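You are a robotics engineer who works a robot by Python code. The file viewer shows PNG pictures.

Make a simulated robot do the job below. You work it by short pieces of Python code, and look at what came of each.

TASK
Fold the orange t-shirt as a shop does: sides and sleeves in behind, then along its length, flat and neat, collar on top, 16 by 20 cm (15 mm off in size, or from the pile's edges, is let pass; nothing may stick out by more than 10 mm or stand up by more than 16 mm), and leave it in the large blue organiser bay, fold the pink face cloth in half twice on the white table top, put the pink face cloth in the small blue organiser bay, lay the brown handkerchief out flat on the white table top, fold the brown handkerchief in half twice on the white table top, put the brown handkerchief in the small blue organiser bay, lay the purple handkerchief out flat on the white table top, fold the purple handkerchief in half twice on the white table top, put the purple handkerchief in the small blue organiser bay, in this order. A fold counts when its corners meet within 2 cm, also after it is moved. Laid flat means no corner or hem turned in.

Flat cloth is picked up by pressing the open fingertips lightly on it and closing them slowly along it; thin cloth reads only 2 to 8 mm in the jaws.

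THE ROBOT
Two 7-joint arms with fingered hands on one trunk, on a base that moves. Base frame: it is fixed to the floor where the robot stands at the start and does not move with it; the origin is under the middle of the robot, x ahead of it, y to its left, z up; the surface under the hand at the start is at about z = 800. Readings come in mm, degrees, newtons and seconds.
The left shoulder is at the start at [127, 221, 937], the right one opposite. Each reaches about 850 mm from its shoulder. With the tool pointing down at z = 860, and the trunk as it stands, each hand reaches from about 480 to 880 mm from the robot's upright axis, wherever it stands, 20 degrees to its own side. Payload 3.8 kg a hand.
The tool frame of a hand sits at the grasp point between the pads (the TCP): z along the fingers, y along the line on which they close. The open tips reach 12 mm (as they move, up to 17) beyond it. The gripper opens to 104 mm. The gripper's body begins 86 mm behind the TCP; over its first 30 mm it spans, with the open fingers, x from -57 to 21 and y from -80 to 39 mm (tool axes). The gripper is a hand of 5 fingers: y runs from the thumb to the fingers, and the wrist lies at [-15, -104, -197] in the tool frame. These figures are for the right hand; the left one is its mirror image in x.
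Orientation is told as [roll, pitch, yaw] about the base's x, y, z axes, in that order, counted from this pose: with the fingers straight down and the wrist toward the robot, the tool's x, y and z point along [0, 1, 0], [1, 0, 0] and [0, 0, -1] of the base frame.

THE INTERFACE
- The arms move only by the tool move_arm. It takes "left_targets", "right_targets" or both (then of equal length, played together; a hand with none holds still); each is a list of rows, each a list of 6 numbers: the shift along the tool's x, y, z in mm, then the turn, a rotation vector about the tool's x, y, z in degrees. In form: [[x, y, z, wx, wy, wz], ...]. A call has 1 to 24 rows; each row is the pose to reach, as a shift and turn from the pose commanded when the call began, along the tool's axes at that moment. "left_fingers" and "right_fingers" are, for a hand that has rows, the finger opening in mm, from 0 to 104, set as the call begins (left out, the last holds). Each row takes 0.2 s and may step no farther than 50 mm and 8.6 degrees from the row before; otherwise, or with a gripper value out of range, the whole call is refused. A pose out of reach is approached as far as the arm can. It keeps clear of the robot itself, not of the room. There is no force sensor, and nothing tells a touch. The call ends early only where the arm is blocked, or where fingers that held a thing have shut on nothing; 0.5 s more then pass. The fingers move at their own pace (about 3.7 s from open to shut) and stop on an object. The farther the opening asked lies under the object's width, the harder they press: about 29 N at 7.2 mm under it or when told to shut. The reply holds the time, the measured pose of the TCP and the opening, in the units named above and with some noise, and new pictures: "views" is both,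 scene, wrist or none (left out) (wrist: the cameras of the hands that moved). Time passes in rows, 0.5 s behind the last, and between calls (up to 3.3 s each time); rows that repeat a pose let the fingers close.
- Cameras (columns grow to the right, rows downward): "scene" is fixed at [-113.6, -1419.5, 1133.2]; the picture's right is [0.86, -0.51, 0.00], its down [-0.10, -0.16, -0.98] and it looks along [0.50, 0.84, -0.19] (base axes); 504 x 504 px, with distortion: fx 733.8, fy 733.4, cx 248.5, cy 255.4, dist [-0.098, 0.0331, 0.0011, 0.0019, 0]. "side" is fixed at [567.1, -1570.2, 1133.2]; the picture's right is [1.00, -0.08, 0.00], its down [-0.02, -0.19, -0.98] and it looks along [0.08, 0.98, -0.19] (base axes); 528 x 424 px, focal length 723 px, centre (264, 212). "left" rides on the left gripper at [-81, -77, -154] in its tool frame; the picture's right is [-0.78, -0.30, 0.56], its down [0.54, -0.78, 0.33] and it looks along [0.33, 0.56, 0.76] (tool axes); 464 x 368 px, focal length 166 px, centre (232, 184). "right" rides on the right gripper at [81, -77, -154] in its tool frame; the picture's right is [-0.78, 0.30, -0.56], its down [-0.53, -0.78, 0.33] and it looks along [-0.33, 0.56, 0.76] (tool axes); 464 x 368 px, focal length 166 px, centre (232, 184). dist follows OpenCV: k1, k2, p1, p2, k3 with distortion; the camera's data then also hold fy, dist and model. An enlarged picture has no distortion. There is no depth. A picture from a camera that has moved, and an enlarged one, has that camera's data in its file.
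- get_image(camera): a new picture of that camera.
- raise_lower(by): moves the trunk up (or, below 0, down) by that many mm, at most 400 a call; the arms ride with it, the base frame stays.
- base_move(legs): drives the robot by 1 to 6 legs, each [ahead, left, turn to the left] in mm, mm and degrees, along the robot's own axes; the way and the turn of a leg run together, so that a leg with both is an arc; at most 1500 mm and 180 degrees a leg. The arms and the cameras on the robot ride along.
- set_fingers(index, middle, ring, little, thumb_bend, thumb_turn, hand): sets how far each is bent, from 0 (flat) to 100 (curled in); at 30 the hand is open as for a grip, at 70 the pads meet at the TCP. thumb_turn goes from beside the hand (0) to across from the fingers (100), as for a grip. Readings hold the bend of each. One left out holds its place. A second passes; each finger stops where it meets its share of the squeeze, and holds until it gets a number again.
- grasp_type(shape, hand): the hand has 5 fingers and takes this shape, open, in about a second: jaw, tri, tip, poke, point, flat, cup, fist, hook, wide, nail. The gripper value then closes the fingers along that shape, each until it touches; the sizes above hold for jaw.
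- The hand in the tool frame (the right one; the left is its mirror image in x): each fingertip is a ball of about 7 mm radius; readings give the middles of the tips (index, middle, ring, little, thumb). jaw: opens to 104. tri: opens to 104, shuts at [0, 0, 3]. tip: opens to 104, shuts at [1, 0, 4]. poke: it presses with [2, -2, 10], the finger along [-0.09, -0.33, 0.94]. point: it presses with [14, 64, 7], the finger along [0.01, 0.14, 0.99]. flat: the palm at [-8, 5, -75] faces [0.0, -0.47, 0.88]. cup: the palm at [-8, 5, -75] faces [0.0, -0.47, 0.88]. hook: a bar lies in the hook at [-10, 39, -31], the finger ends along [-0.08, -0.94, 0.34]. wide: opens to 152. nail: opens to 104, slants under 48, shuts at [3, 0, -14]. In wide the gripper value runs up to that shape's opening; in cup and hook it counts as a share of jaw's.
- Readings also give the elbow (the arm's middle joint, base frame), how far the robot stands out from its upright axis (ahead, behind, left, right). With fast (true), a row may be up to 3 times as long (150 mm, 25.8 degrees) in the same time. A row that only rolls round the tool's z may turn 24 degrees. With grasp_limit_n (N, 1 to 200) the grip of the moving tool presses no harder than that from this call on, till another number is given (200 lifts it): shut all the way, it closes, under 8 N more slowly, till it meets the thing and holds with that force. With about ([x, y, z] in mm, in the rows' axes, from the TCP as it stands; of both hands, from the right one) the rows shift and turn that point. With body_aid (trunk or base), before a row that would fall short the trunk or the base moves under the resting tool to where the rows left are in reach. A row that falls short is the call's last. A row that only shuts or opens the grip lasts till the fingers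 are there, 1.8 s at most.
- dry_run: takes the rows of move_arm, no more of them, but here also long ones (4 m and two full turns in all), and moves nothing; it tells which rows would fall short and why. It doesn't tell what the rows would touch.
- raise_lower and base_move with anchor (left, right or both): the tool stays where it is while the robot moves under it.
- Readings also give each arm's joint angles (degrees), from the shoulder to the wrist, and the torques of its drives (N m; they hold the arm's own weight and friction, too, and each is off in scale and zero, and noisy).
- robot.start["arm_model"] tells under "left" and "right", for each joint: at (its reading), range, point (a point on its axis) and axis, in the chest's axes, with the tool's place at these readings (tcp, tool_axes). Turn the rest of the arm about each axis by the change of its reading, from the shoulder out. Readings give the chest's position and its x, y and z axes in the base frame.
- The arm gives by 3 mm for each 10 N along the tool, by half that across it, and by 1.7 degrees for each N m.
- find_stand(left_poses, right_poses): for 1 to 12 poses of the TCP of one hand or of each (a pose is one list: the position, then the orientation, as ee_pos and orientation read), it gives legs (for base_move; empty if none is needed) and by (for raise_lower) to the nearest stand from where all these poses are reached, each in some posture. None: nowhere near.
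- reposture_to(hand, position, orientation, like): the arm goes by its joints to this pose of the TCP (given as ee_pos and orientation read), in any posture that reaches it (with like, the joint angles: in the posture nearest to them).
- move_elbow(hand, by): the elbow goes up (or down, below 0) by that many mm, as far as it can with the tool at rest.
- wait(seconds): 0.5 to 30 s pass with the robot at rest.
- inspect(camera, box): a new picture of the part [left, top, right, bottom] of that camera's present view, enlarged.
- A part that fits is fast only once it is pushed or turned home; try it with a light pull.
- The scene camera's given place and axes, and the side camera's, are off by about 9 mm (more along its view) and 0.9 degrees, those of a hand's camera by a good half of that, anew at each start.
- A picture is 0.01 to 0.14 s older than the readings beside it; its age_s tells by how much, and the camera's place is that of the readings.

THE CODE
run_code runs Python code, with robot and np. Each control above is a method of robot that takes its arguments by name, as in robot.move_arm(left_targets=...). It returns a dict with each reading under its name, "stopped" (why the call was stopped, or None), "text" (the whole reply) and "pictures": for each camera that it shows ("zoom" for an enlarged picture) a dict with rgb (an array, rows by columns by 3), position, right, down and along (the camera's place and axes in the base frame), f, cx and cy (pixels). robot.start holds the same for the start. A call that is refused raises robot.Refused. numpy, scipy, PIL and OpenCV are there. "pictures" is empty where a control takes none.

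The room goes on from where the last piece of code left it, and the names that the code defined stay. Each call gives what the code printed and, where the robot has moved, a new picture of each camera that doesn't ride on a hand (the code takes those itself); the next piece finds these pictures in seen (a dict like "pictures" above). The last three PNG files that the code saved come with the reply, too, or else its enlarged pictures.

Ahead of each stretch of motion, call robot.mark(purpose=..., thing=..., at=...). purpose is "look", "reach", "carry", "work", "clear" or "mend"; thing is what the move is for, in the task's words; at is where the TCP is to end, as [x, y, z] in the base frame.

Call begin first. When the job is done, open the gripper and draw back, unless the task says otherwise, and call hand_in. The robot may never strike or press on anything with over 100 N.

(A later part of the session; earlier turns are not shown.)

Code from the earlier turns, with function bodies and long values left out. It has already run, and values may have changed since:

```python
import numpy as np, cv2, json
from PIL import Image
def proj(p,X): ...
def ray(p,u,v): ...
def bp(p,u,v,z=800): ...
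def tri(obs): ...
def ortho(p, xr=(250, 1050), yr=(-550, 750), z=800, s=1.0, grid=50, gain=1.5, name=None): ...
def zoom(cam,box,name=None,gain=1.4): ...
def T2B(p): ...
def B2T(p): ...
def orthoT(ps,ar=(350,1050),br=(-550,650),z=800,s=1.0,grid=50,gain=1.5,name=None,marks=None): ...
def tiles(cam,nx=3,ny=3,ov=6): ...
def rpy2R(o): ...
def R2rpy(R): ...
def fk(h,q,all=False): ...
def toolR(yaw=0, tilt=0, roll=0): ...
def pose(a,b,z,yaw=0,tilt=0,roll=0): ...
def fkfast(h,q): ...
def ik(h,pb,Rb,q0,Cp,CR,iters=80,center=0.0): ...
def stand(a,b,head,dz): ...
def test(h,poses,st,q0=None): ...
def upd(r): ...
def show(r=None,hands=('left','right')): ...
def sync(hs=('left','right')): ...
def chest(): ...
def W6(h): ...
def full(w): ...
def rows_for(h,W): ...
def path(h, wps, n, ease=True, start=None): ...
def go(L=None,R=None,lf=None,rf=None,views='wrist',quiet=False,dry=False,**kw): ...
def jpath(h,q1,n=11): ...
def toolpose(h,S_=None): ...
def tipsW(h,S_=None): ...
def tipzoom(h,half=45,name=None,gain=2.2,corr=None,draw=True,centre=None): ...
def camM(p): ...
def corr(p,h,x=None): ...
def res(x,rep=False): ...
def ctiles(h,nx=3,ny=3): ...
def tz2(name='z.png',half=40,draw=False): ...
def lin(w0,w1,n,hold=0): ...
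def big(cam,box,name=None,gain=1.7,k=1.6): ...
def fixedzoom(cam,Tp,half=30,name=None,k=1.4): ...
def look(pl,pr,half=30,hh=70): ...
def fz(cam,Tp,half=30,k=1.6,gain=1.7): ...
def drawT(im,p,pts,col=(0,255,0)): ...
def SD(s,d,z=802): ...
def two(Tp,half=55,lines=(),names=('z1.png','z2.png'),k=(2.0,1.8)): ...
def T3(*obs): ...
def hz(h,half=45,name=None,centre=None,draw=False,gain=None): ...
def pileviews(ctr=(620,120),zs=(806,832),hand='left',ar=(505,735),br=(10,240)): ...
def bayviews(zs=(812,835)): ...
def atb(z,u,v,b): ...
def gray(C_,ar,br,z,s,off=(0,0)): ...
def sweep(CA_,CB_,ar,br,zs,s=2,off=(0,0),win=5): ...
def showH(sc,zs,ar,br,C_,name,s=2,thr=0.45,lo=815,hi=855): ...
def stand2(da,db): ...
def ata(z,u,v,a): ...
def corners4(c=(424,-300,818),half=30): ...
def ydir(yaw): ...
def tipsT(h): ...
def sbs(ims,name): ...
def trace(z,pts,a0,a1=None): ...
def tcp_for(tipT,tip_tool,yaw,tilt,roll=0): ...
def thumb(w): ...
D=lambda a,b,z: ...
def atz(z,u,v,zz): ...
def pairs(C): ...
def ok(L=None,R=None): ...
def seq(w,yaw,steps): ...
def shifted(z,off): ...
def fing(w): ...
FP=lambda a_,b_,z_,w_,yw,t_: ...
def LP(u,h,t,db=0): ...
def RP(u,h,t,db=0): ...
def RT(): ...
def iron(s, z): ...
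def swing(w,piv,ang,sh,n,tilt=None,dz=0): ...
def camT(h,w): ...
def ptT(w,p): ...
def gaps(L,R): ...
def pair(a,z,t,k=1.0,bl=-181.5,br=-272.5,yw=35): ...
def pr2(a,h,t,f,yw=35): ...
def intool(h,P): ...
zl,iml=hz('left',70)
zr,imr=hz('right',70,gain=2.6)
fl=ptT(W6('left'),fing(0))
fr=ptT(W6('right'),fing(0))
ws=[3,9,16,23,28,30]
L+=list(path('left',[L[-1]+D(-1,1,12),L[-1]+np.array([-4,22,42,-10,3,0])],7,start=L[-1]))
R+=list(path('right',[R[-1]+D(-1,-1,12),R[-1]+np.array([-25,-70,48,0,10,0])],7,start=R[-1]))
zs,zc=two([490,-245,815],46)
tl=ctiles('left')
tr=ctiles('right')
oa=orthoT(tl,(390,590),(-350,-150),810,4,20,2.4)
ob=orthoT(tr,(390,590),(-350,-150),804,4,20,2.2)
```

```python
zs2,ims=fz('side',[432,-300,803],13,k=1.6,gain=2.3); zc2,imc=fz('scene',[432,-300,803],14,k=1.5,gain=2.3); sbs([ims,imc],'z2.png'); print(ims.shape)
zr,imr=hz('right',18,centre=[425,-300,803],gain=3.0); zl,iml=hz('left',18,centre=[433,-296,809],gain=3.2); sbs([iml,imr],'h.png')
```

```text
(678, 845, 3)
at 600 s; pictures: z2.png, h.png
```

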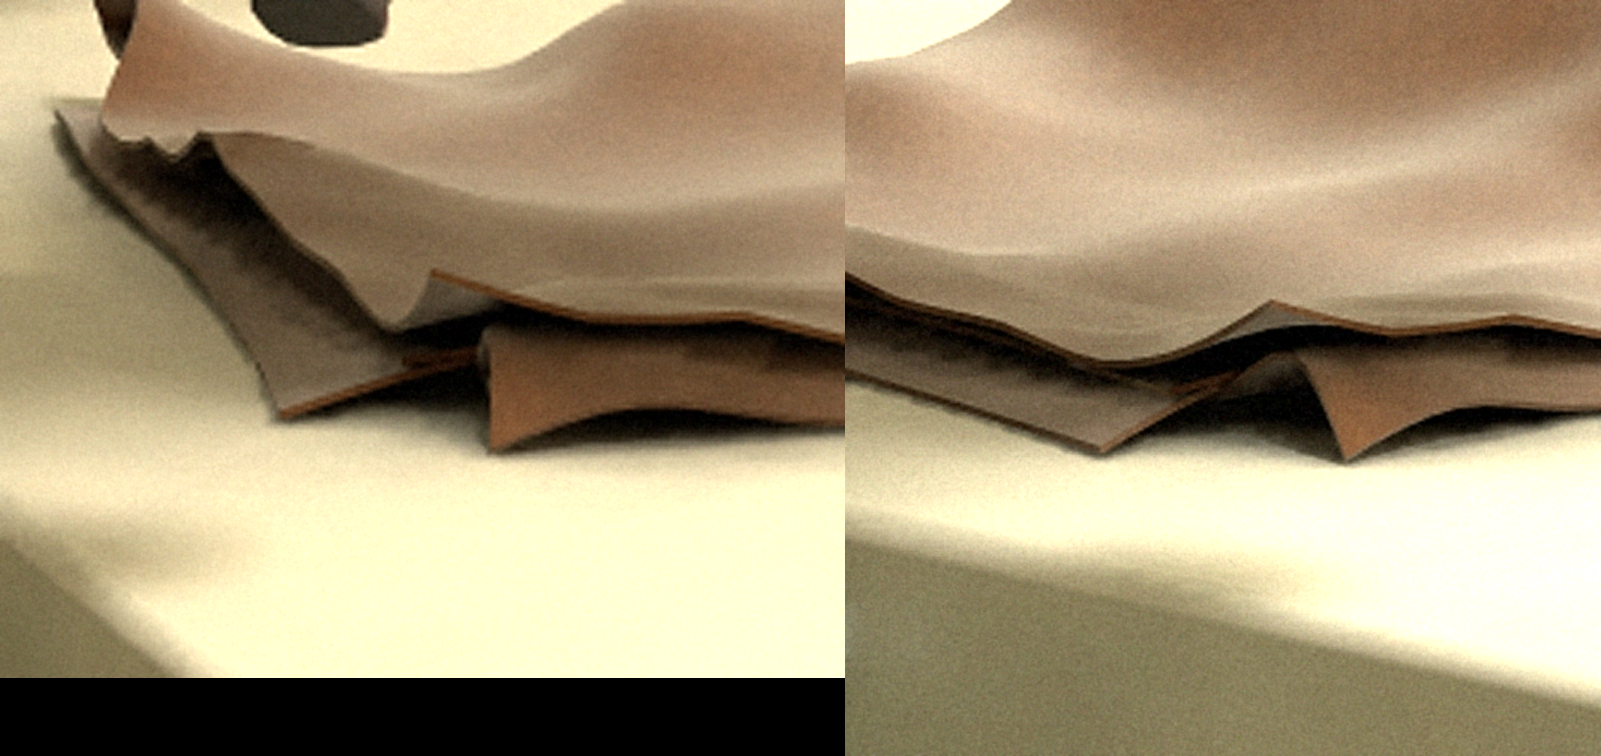

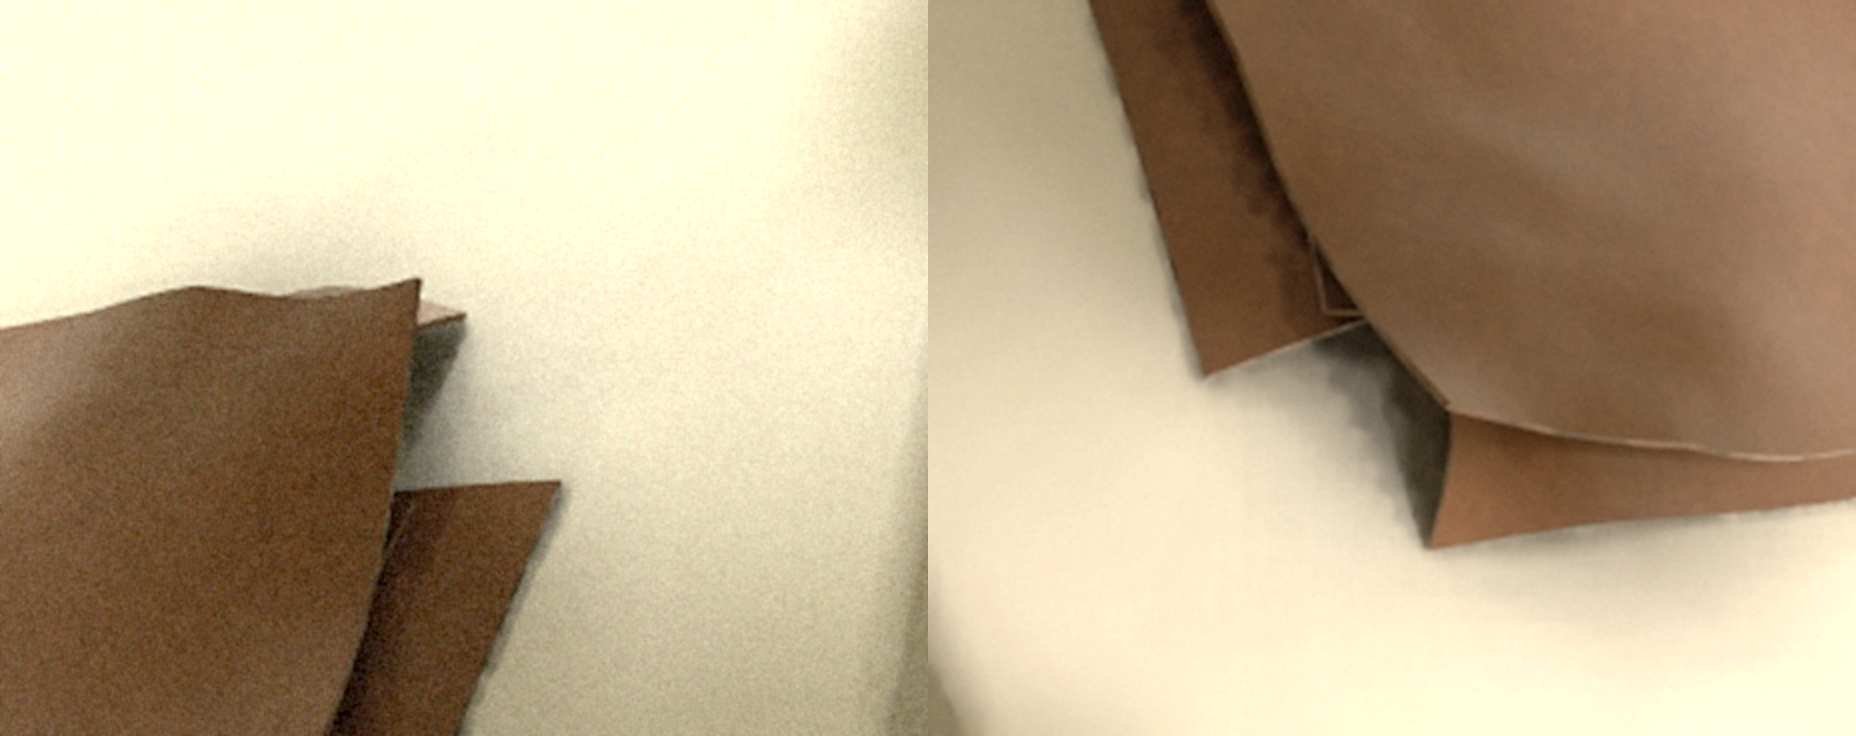

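```python
def spread(P):
    k=list(P)
    for i in range(len(k)):
        for j in range(i+1,len(k)):
            d=P[k[i]]-P[k[j]]; print(k[i],k[j],np.round(d,1),'xy %.1f 3d %.1f'%(np.linalg.norm(d[:2]),np.linalg.norm(d)))
Pf={'A':T3((zs2,492,451),(zc2,1346-845,460)),'B':T3((zs2,281,415),(zc2,1103-845,450)),'C':T3((zs2,402,360),(zc2,1172-845,390)),'D':T3((zs2,433,271),(zc2,1272-845,301))}
spread(Pf)
zls=shifted(zl,[8,5.5,6])
Ph={'A':T3((zr,(1432-928)/2,547/2),(zls,465/2,315/2)),'B':T3((zr,(1205-928)/2,376/2),(zls,561/2,481/2)),'C':T3((zr,(1324-928)/2,314/2),(zls,414/2,496/2)),'D':T3((zr,(1448-928)/2,406/2),(zls,420/2,279/2))}
spread(Ph)
```

```text
[ 432.4 -314.4  798.2] [array([-0.7, -3.9]), array([1.4, 2.9])]
[ 420.5 -296.9  798.4] [array([-0.7, -3.5]), array([1.4, 2.5])]
[ 431.1 -294.6  801.4] [array([-0.7, -4.2]), array([1.5, 3.2])]
[ 429.8 -308.2  811.5] [array([-0.7, -4.4]), array([1.5, 3.4])]
A B [ 11.9 -17.4  -0.3] xy 21.1 3d 21.1
A C [  1.2 -19.7  -3.2] xy 19.8 3d 20.0
A D [  2.5  -6.2 -13.4] xy 6.7 3d 15.0
B C [-10.6  -2.3  -3. ] xy 10.9 3d 11.3
B D [ -9.3  11.2 -13.1] xy 14.6 3d 19.6
C D [  1.3  13.5 -10.1] xy 13.6 3d 17.0
[ 426.7 -311.3  799.4] [array([ 0.4, -0.1]), array([0.3, 0.2])]
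[ 414.8 -293.9  800.1] [array([ 2. , -0.5]), array([1.9, 0.6])]
[ 425.  -291.9  803. ] [array([ 2.4, -0.7]), array([2.3, 0.8])]
[ 424.  -305.5  812.2] [array([0.1, 0. ]), array([0. , 0.1])]
A B [ 12.  -17.4  -0.7] xy 21.1 3d 21.1
A C [  1.7 -19.4  -3.5] xy 19.5 3d 19.8
A D [  2.8  -5.8 -12.7] xy 6.5 3d 14.3
B C [-10.2  -2.   -2.8] xy 10.4 3d 10.8
B D [ -9.2  11.6 -12. ] xy 14.8 3d 19.1
C D [ 1.  13.6 -9.2] xy 13.6 3d 16.4
at 600 s; pictures: none, as the robot has not moved
```

```python
robot.mark(purpose='mend',thing='brown handkerchief',at=list(T2B([444,-293,816])))
def nud(w,z,tb=-268,a_=444): return [a_,tb-(w/2+7.7),z,-90,0.3,0]
L=list(path('left',[[440,-225,860,-72,3,0],nud(36,840),nud(36,824),nud(36,816.2)],13))
r0=W6('right'); R=list(path('right',[[395,-420,868,42,16,0]],7)); R+=[R[-1]]*6
print(ok(L,R),gaps(L,R))
r=go(L,R,lf=36,views=None)
zs2,ims=fz('side',[438,-297,808],17,k=1.6,gain=2.3); zc2,imc=fz('scene',[438,-297,808],18,k=1.5,gain=2.3); sbs([ims,imc],'z2.png'); print(ims.shape)
zr,imr=hz('right',22,centre=[430,-300,803],gain=3.0); zl,iml=hz('left',34,centre=[438,-296,809],gain=3.2); sbs([iml,imr],'h.png')
```

```text
(True, 'every row is in reach\nleft fingertips at the last pose, as now bent (base frame): [[517.0, -157.0, 813.0], [533.0, -151.0, 813.0], [549.0, -147.0, 816.0], [563.') [149, 148, 147, 144, 141, 135, 123, 105, 90, 82, 79, 77, 76]
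t 602.8 base [19.5, -305.4, 19.4] chest [45.9, -294.5, 1106.5] 11.4
left T [ 443.9 -294.7  817.5] rpyT [ -0.2  -0.3 -89.8] w 35.5 q [102, 30, -104, 86, 120, -48, -49] elb [ 250.   54. 1094.]
right T [ 394.7 -419.6  868.2] rpyT [ -0.3 -16.   41.9] w 30.6 q [80, 76, -81, 132, 57, -34, 26] elb [  85. -789. 1067.]
    left meas-cmd [-0.1 -1.   1.3] tips [[-6.3, 25.0, 4.0], [11.1, 25.2, 4.0], [27.6, 26.1, 0.8], [0.5, -26.6, 2.3]] tq [10.55, -0.37, 8.82, -0.34, 0.35, 0.38, 0.04]
    right meas-cmd [-0.3  0.4  0.2] tips [[6.2, 22.1, 3.0], [-11.7, 22.5, 3.7], [-26.7, 21.2, 0.0], [0.3, -22.8, 2.8]] tq [7.91, 3.63, 9.54, 2.09, -0.2, 1.06, 0.1]
(678, 845, 3)
at 603 s; pictures: scene, side, z2.png, h.png
```

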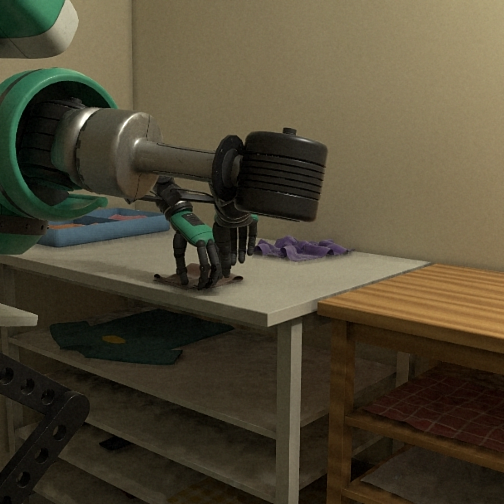

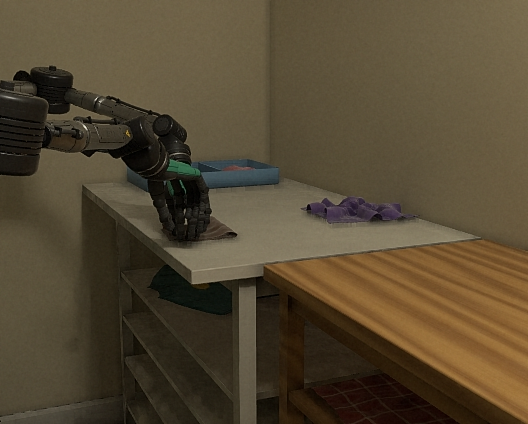

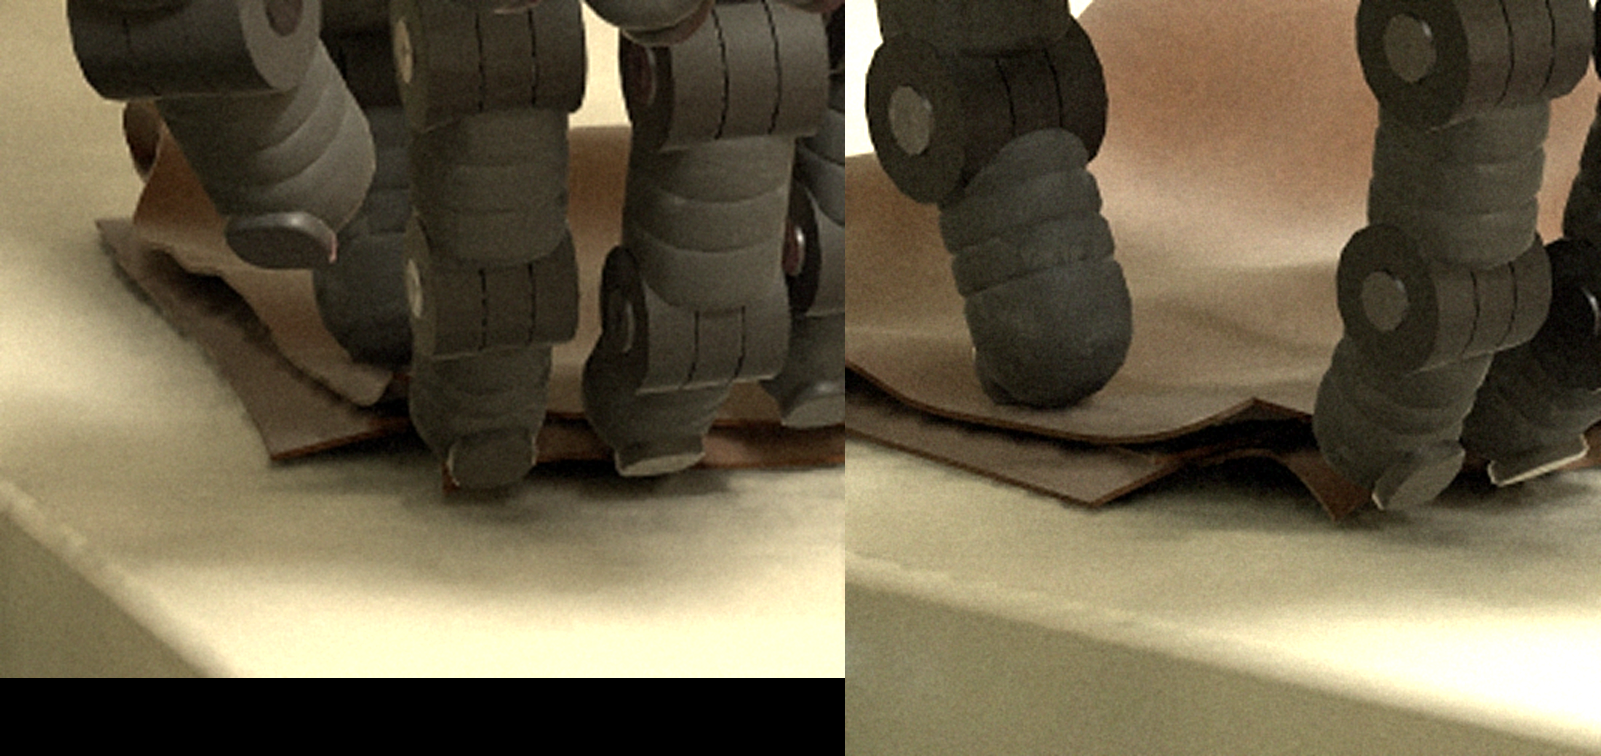

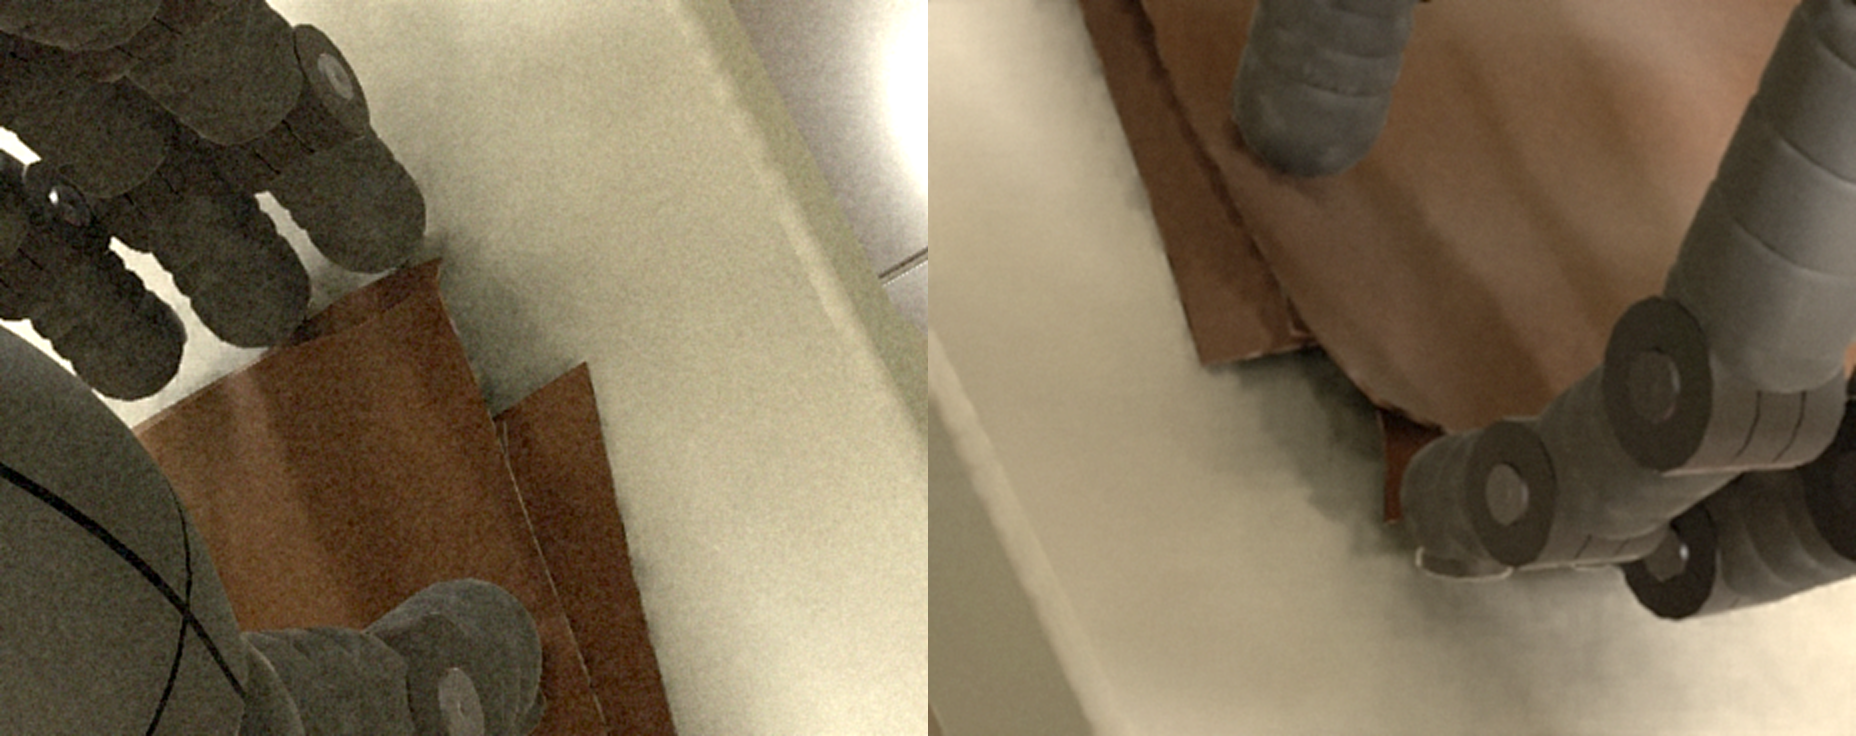

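```python
def nud(w,z,t=-2.5,tb=-268,a_=443): return [a_,tb-(w/2+7.7),z,-90,t,0]
r=go([nud(36,815.2,-1.5),nud(36,814.4)],None,views=None)
L=[nud(w,814.6) for w in (31,26,22,22)]
r=go(L,None,lf=22,views=None,grasp_limit_n=12)
zs2,ims=fz('side',[438,-297,808],17,k=1.6,gain=2.3); zc2,imc=fz('scene',[438,-297,808],18,k=1.5,gain=2.3); sbs([ims,imc],'z2.png')
zr,imr=hz('right',22,centre=[430,-300,803],gain=3.0); zl,iml=hz('left',34,centre=[438,-296,809],gain=3.2); sbs([iml,imr],'h.png')
```

```text
t 603.4 base [19.5, -305.4, 19.4] chest [45.6, -294.9, 1106.5] 11.3
left T [ 442.9 -294.4  816.4] rpyT [  0.2   2.4 -89.8] w 35.8 q [103, 29, -106, 86, 118, -48, -47] elb [ 253.   47. 1100.]
    left meas-cmd [-0.1 -0.7  2. ] tips [[-6.3, 25.0, 4.0], [11.1, 25.2, 4.0], [27.6, 26.1, 0.8], [-0.1, -24.6, 3.5]] tq [9.99, 0.23, 8.02, -0.7, 0.19, 0.14, 0.01]
t 604.7 base [19.5, -305.4, 19.4] chest [45.8, -294.6, 1106.6] 11.3
left T [ 442.8 -286.9  815.1] rpyT [  0.1   2.3 -89.8] w 17.0 q [104, 30, -107, 86, 119, -48, -48] elb [ 252.   52. 1103.]
    left meas-cmd [-0.2 -0.2  0.5] tips [[-5.8, 13.1, 2.2], [11.1, 13.3, 2.6], [28.0, 12.5, 0.6], [-1.0, -4.7, -0.1]] tq [10.26, 0.27, 9.61, -0.69, 0.53, 0.32, 0.01]
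at 605 s; pictures: scene, side, z2.png, h.png
```

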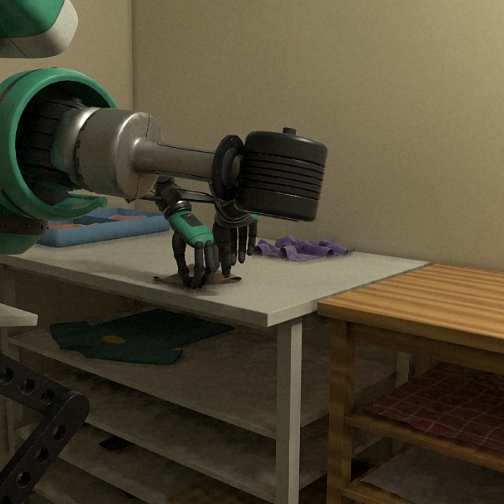

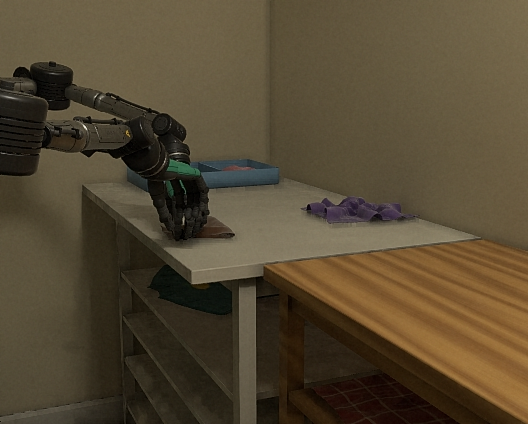

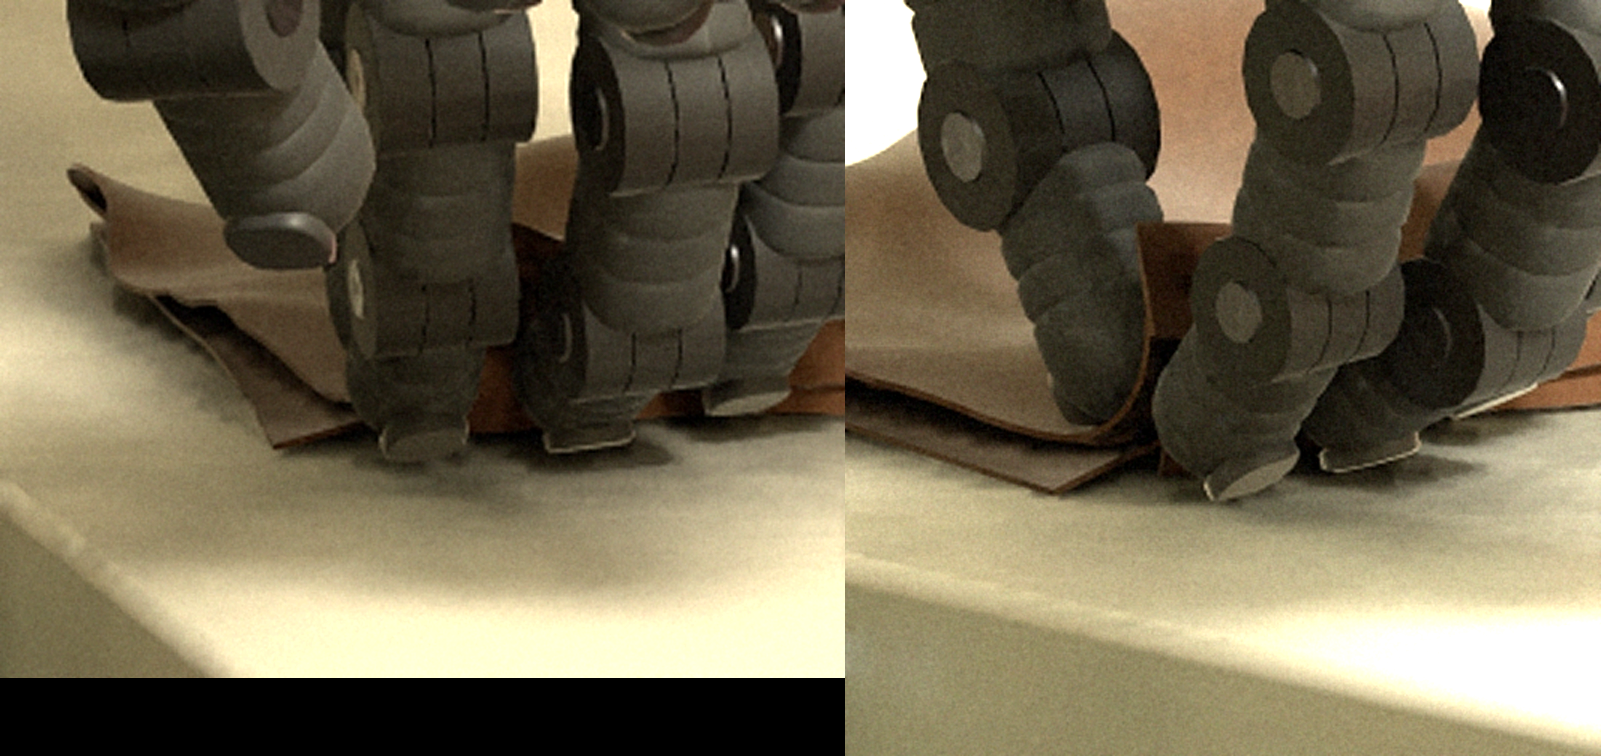

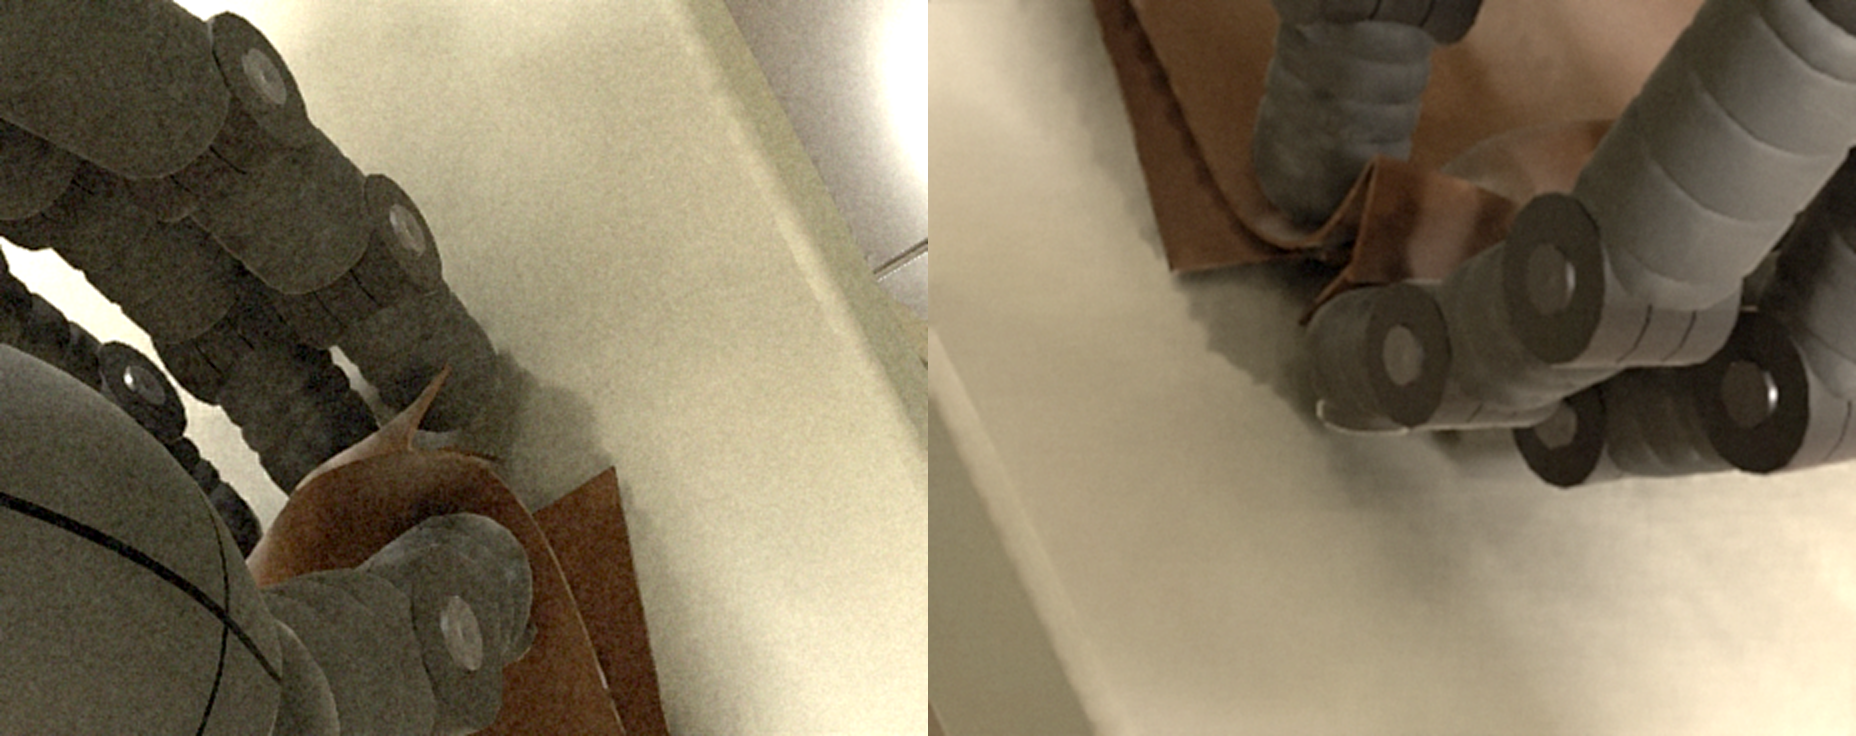

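```python
w0=W6('left'); w1=w0+np.array([0,-1,0.6,0,1.5,0])
r=go([w1]*5,None,lf=0,views=None,grasp_limit_n=7)
zc2,imc=fz('scene',[438,-297,808],18,k=1.5,gain=2.3)
w2=w1+D(0,-5,1.5)
L=[w1+D(0,-1.5,1),w1+D(0,-3.5,1.5),w2,w2+D(0,-1,3)]+list(path('left',[w2+D(0,0,20),[425,-265,862,-62,8,0]],7,start=w2+D(0,-1,3)))
print(ok(L,None))
r=go(L,None,lf=26,views=None,grasp_limit_n=12)
zs2,ims=fz('side',[432,-297,805],15,k=1.6,gain=2.3); zc3,imc3=fz('scene',[432,-297,805],16,k=1.5,gain=2.3); sbs([ims,imc3],'z2.png'); Image.fromarray(imc).save('z1.png')
zr,imr=hz('right',18,centre=[425,-297,803],gain=3.0); zl,iml=hz('left',22,centre=[433,-292,809],gain=3.2); sbs([iml,imr],'h.png')
```

```text
t 606.8 base [19.5, -305.4, 19.4] chest [45.7, -294.5, 1106.7] 11.3
left T [ 442.5 -288.1  816.1] rpyT [  0.    1.2 -89.8] w 6.9 q [103, 31, -106, 86, 120, -48, -49] elb [ 250.   54. 1100.]
    left meas-cmd [-0.5 -0.4  0.9] tips [[-5.8, 8.8, 3.1], [11.3, 8.8, 3.9], [28.1, 5.0, 0.6], [-0.6, -6.3, 1.4]] tq [10.48, -0.52, 9.42, -0.38, 0.51, 0.32, 0.01]
(True, 'every row is in reach\nleft fingertips at the last pose, as now bent (base frame): [[491.0, -124.0, 861.0], [502.0, -111.0, 860.0], [511.0, -96.0, 862.0], [521.0')
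t 609.4 base [19.4, -305.4, 19.4] chest [46.0, -294.5, 1104.6] 11.5
left T [ 424.1 -265.4  862. ] rpyT [  0.   -8.2 -62. ] w 25.6 q [120, 44, -121, 111, 98, -24, -1] elb [ 205.  115. 1156.]
    left meas-cmd [-0.9 -0.4  0. ] tips [[-6.3, 19.9, 4.2], [11.0, 19.7, 3.5], [28.1, 20.8, 0.1], [0.4, -20.9, 3.0]] tq [9.31, -0.43, 9.7, -0.81, -0.03, 0.6, 0.05]
at 609 s; pictures: scene, side, z2.png, z1.png, h.png
```

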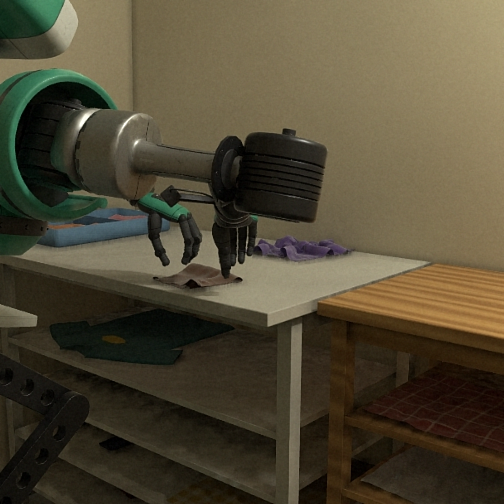

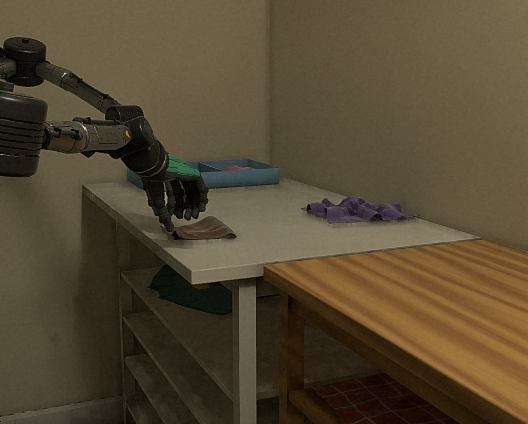

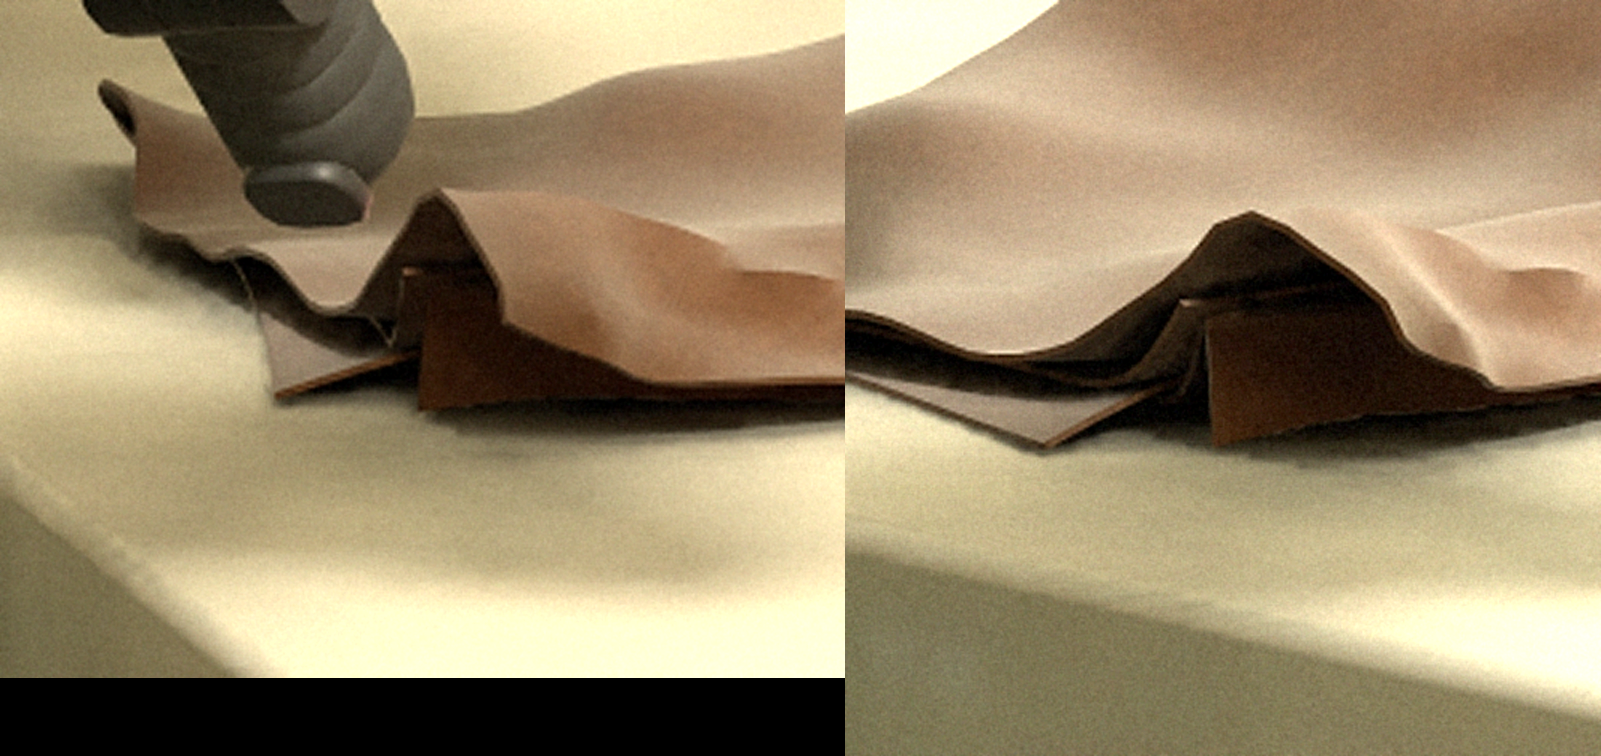

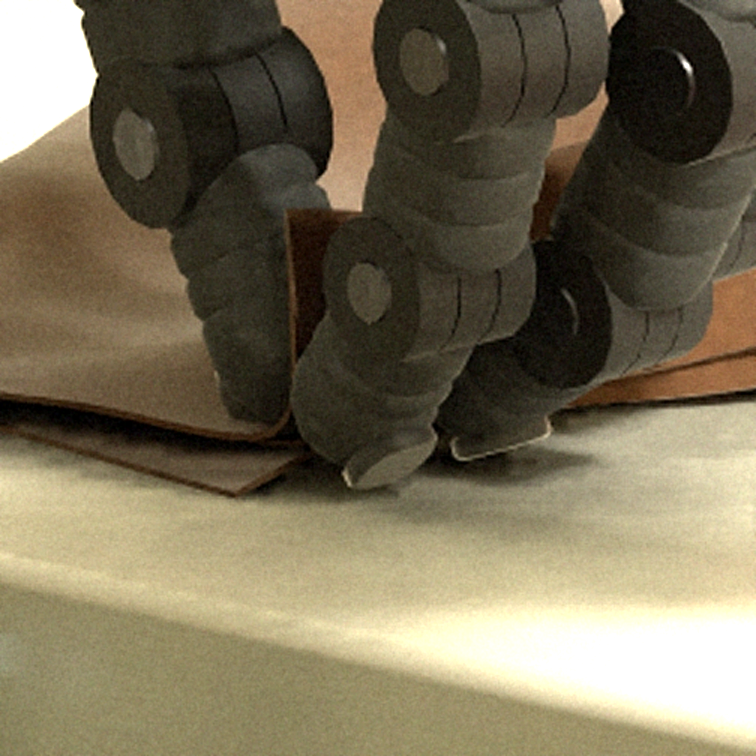

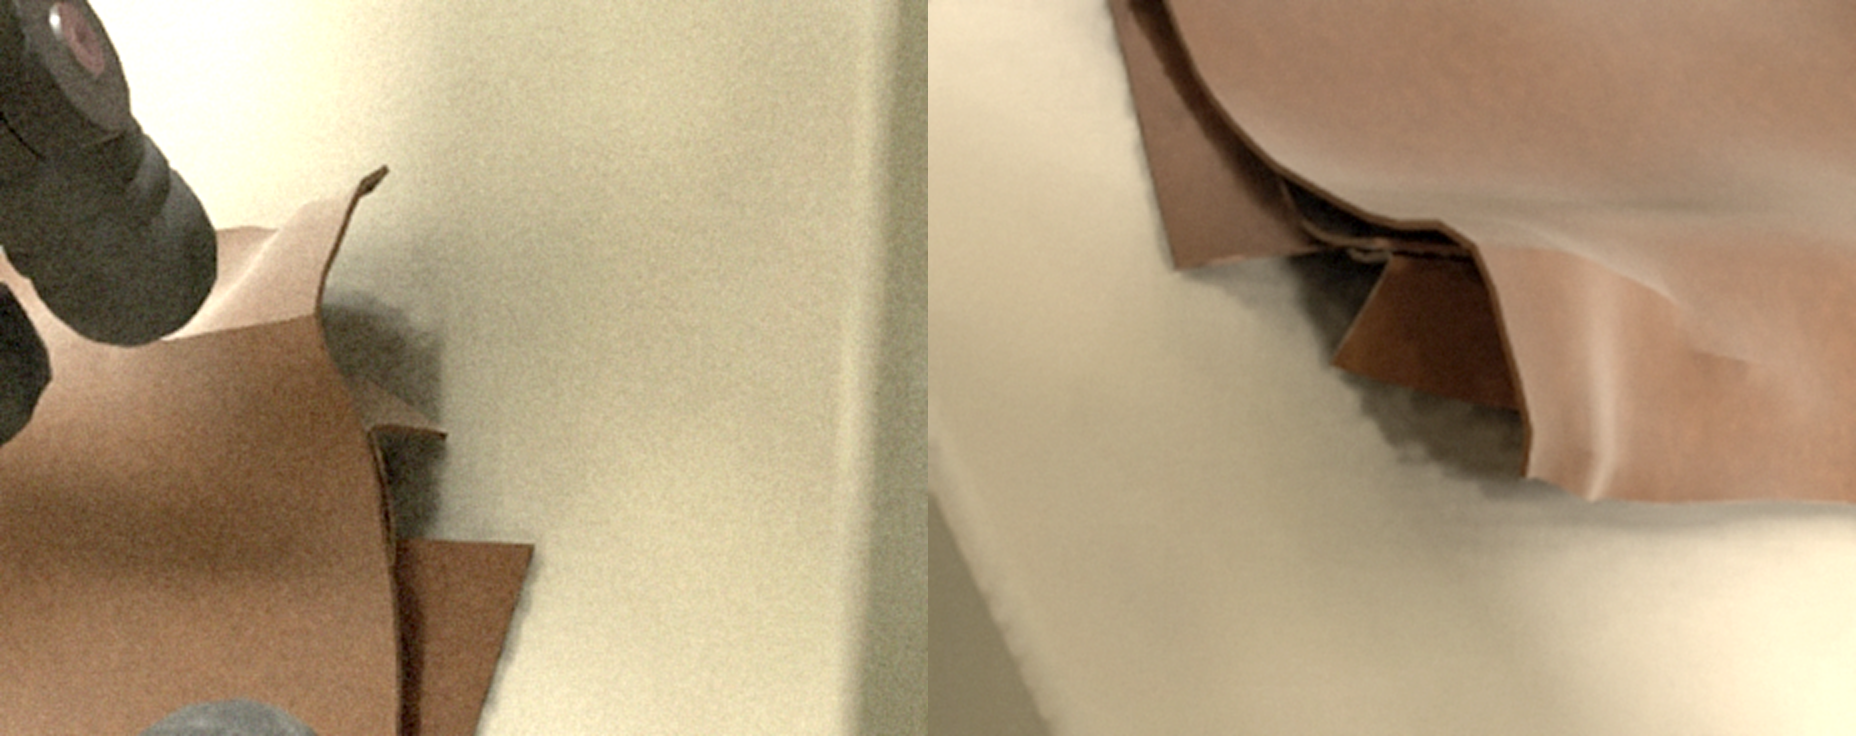

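```python
zc2=zc3
Pf={'A':T3((zs2,420,410),(zc2,1214-845,445)),'B':T3((zs2,277,399),(zc2,1046-845,445)),'C':T3((zs2,403,270),(zc2,1181-845,300)),'D':T3((zs2,503,322),(zc2,1405-845,340))}
spread(Pf)
zls=shifted(zl,[8,5.5,6])
Ph={'A':T3((zr,(1335-928)/2,365/2),(zls,445/2,434/2)),'B':T3((zr,(1175-928)/2,269/2),(zls,533/2,545/2)),'D':T3((zr,(1527-928)/2,476/2),(zls,386/2,168/2))}
spread(Ph)
print('arch top'); T3((zs2,440,189),(zc2,1250-845,212))
tl=ctiles('left'); tr=ctiles('right')
oa=orthoT(tl,(390,590),(-350,-150),810,4,20,2.4); ob=orthoT(tr,(390,590),(-350,-150),804,4,20,2.2)
sbs([oa,ob],'o.png'); zs,zc=two([490,-245,815],46)
```

```text
[ 431.8 -293.4  798.3] [array([-0.6, -3.2]), array([1.4, 2.7])]
[ 421.6 -283.3  798.3] [array([-0.5, -5.2]), array([1.5, 4.8])]
[ 431.7 -289.7  810.5] [array([-0.6, -4.3]), array([1.5, 3.8])]
[ 433.1 -315.3  810.8] [array([-0.6, -2.8]), array([1.4, 2.2])]
A B [ 10.2 -10.2  -0. ] xy 14.4 3d 14.4
A C [  0.1  -3.7 -12.2] xy 3.7 3d 12.7
A D [ -1.3  21.9 -12.5] xy 22.0 3d 25.3
B C [-10.1   6.5 -12.2] xy 12.0 3d 17.1
B D [-11.5  32.1 -12.5] xy 34.1 3d 36.3
C D [-1.4 25.6 -0.3] xy 25.7 3d 25.7
[ 423.4 -293.3  804.4] [array([ 4.4, -1. ]), array([4.2, 1.3])]
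[ 413.1 -283.3  804.9] [array([ 6.7, -1.4]), array([6.5, 2.1])]
[ 425.7 -313.4  815.6] [array([ 2.9, -0.8]), array([2.7, 0.8])]
A B [ 10.3 -10.   -0.4] xy 14.3 3d 14.3
A D [ -2.3  20.1 -11.2] xy 20.2 3d 23.1
B D [-12.5  30.1 -10.7] xy 32.6 3d 34.3
arch top
[ 433.2 -296.7  819.1] [array([-0.6, -3.6]), array([1.4, 3.1])]
at 609 s; pictures: o.png, z1.png, z2.png
```

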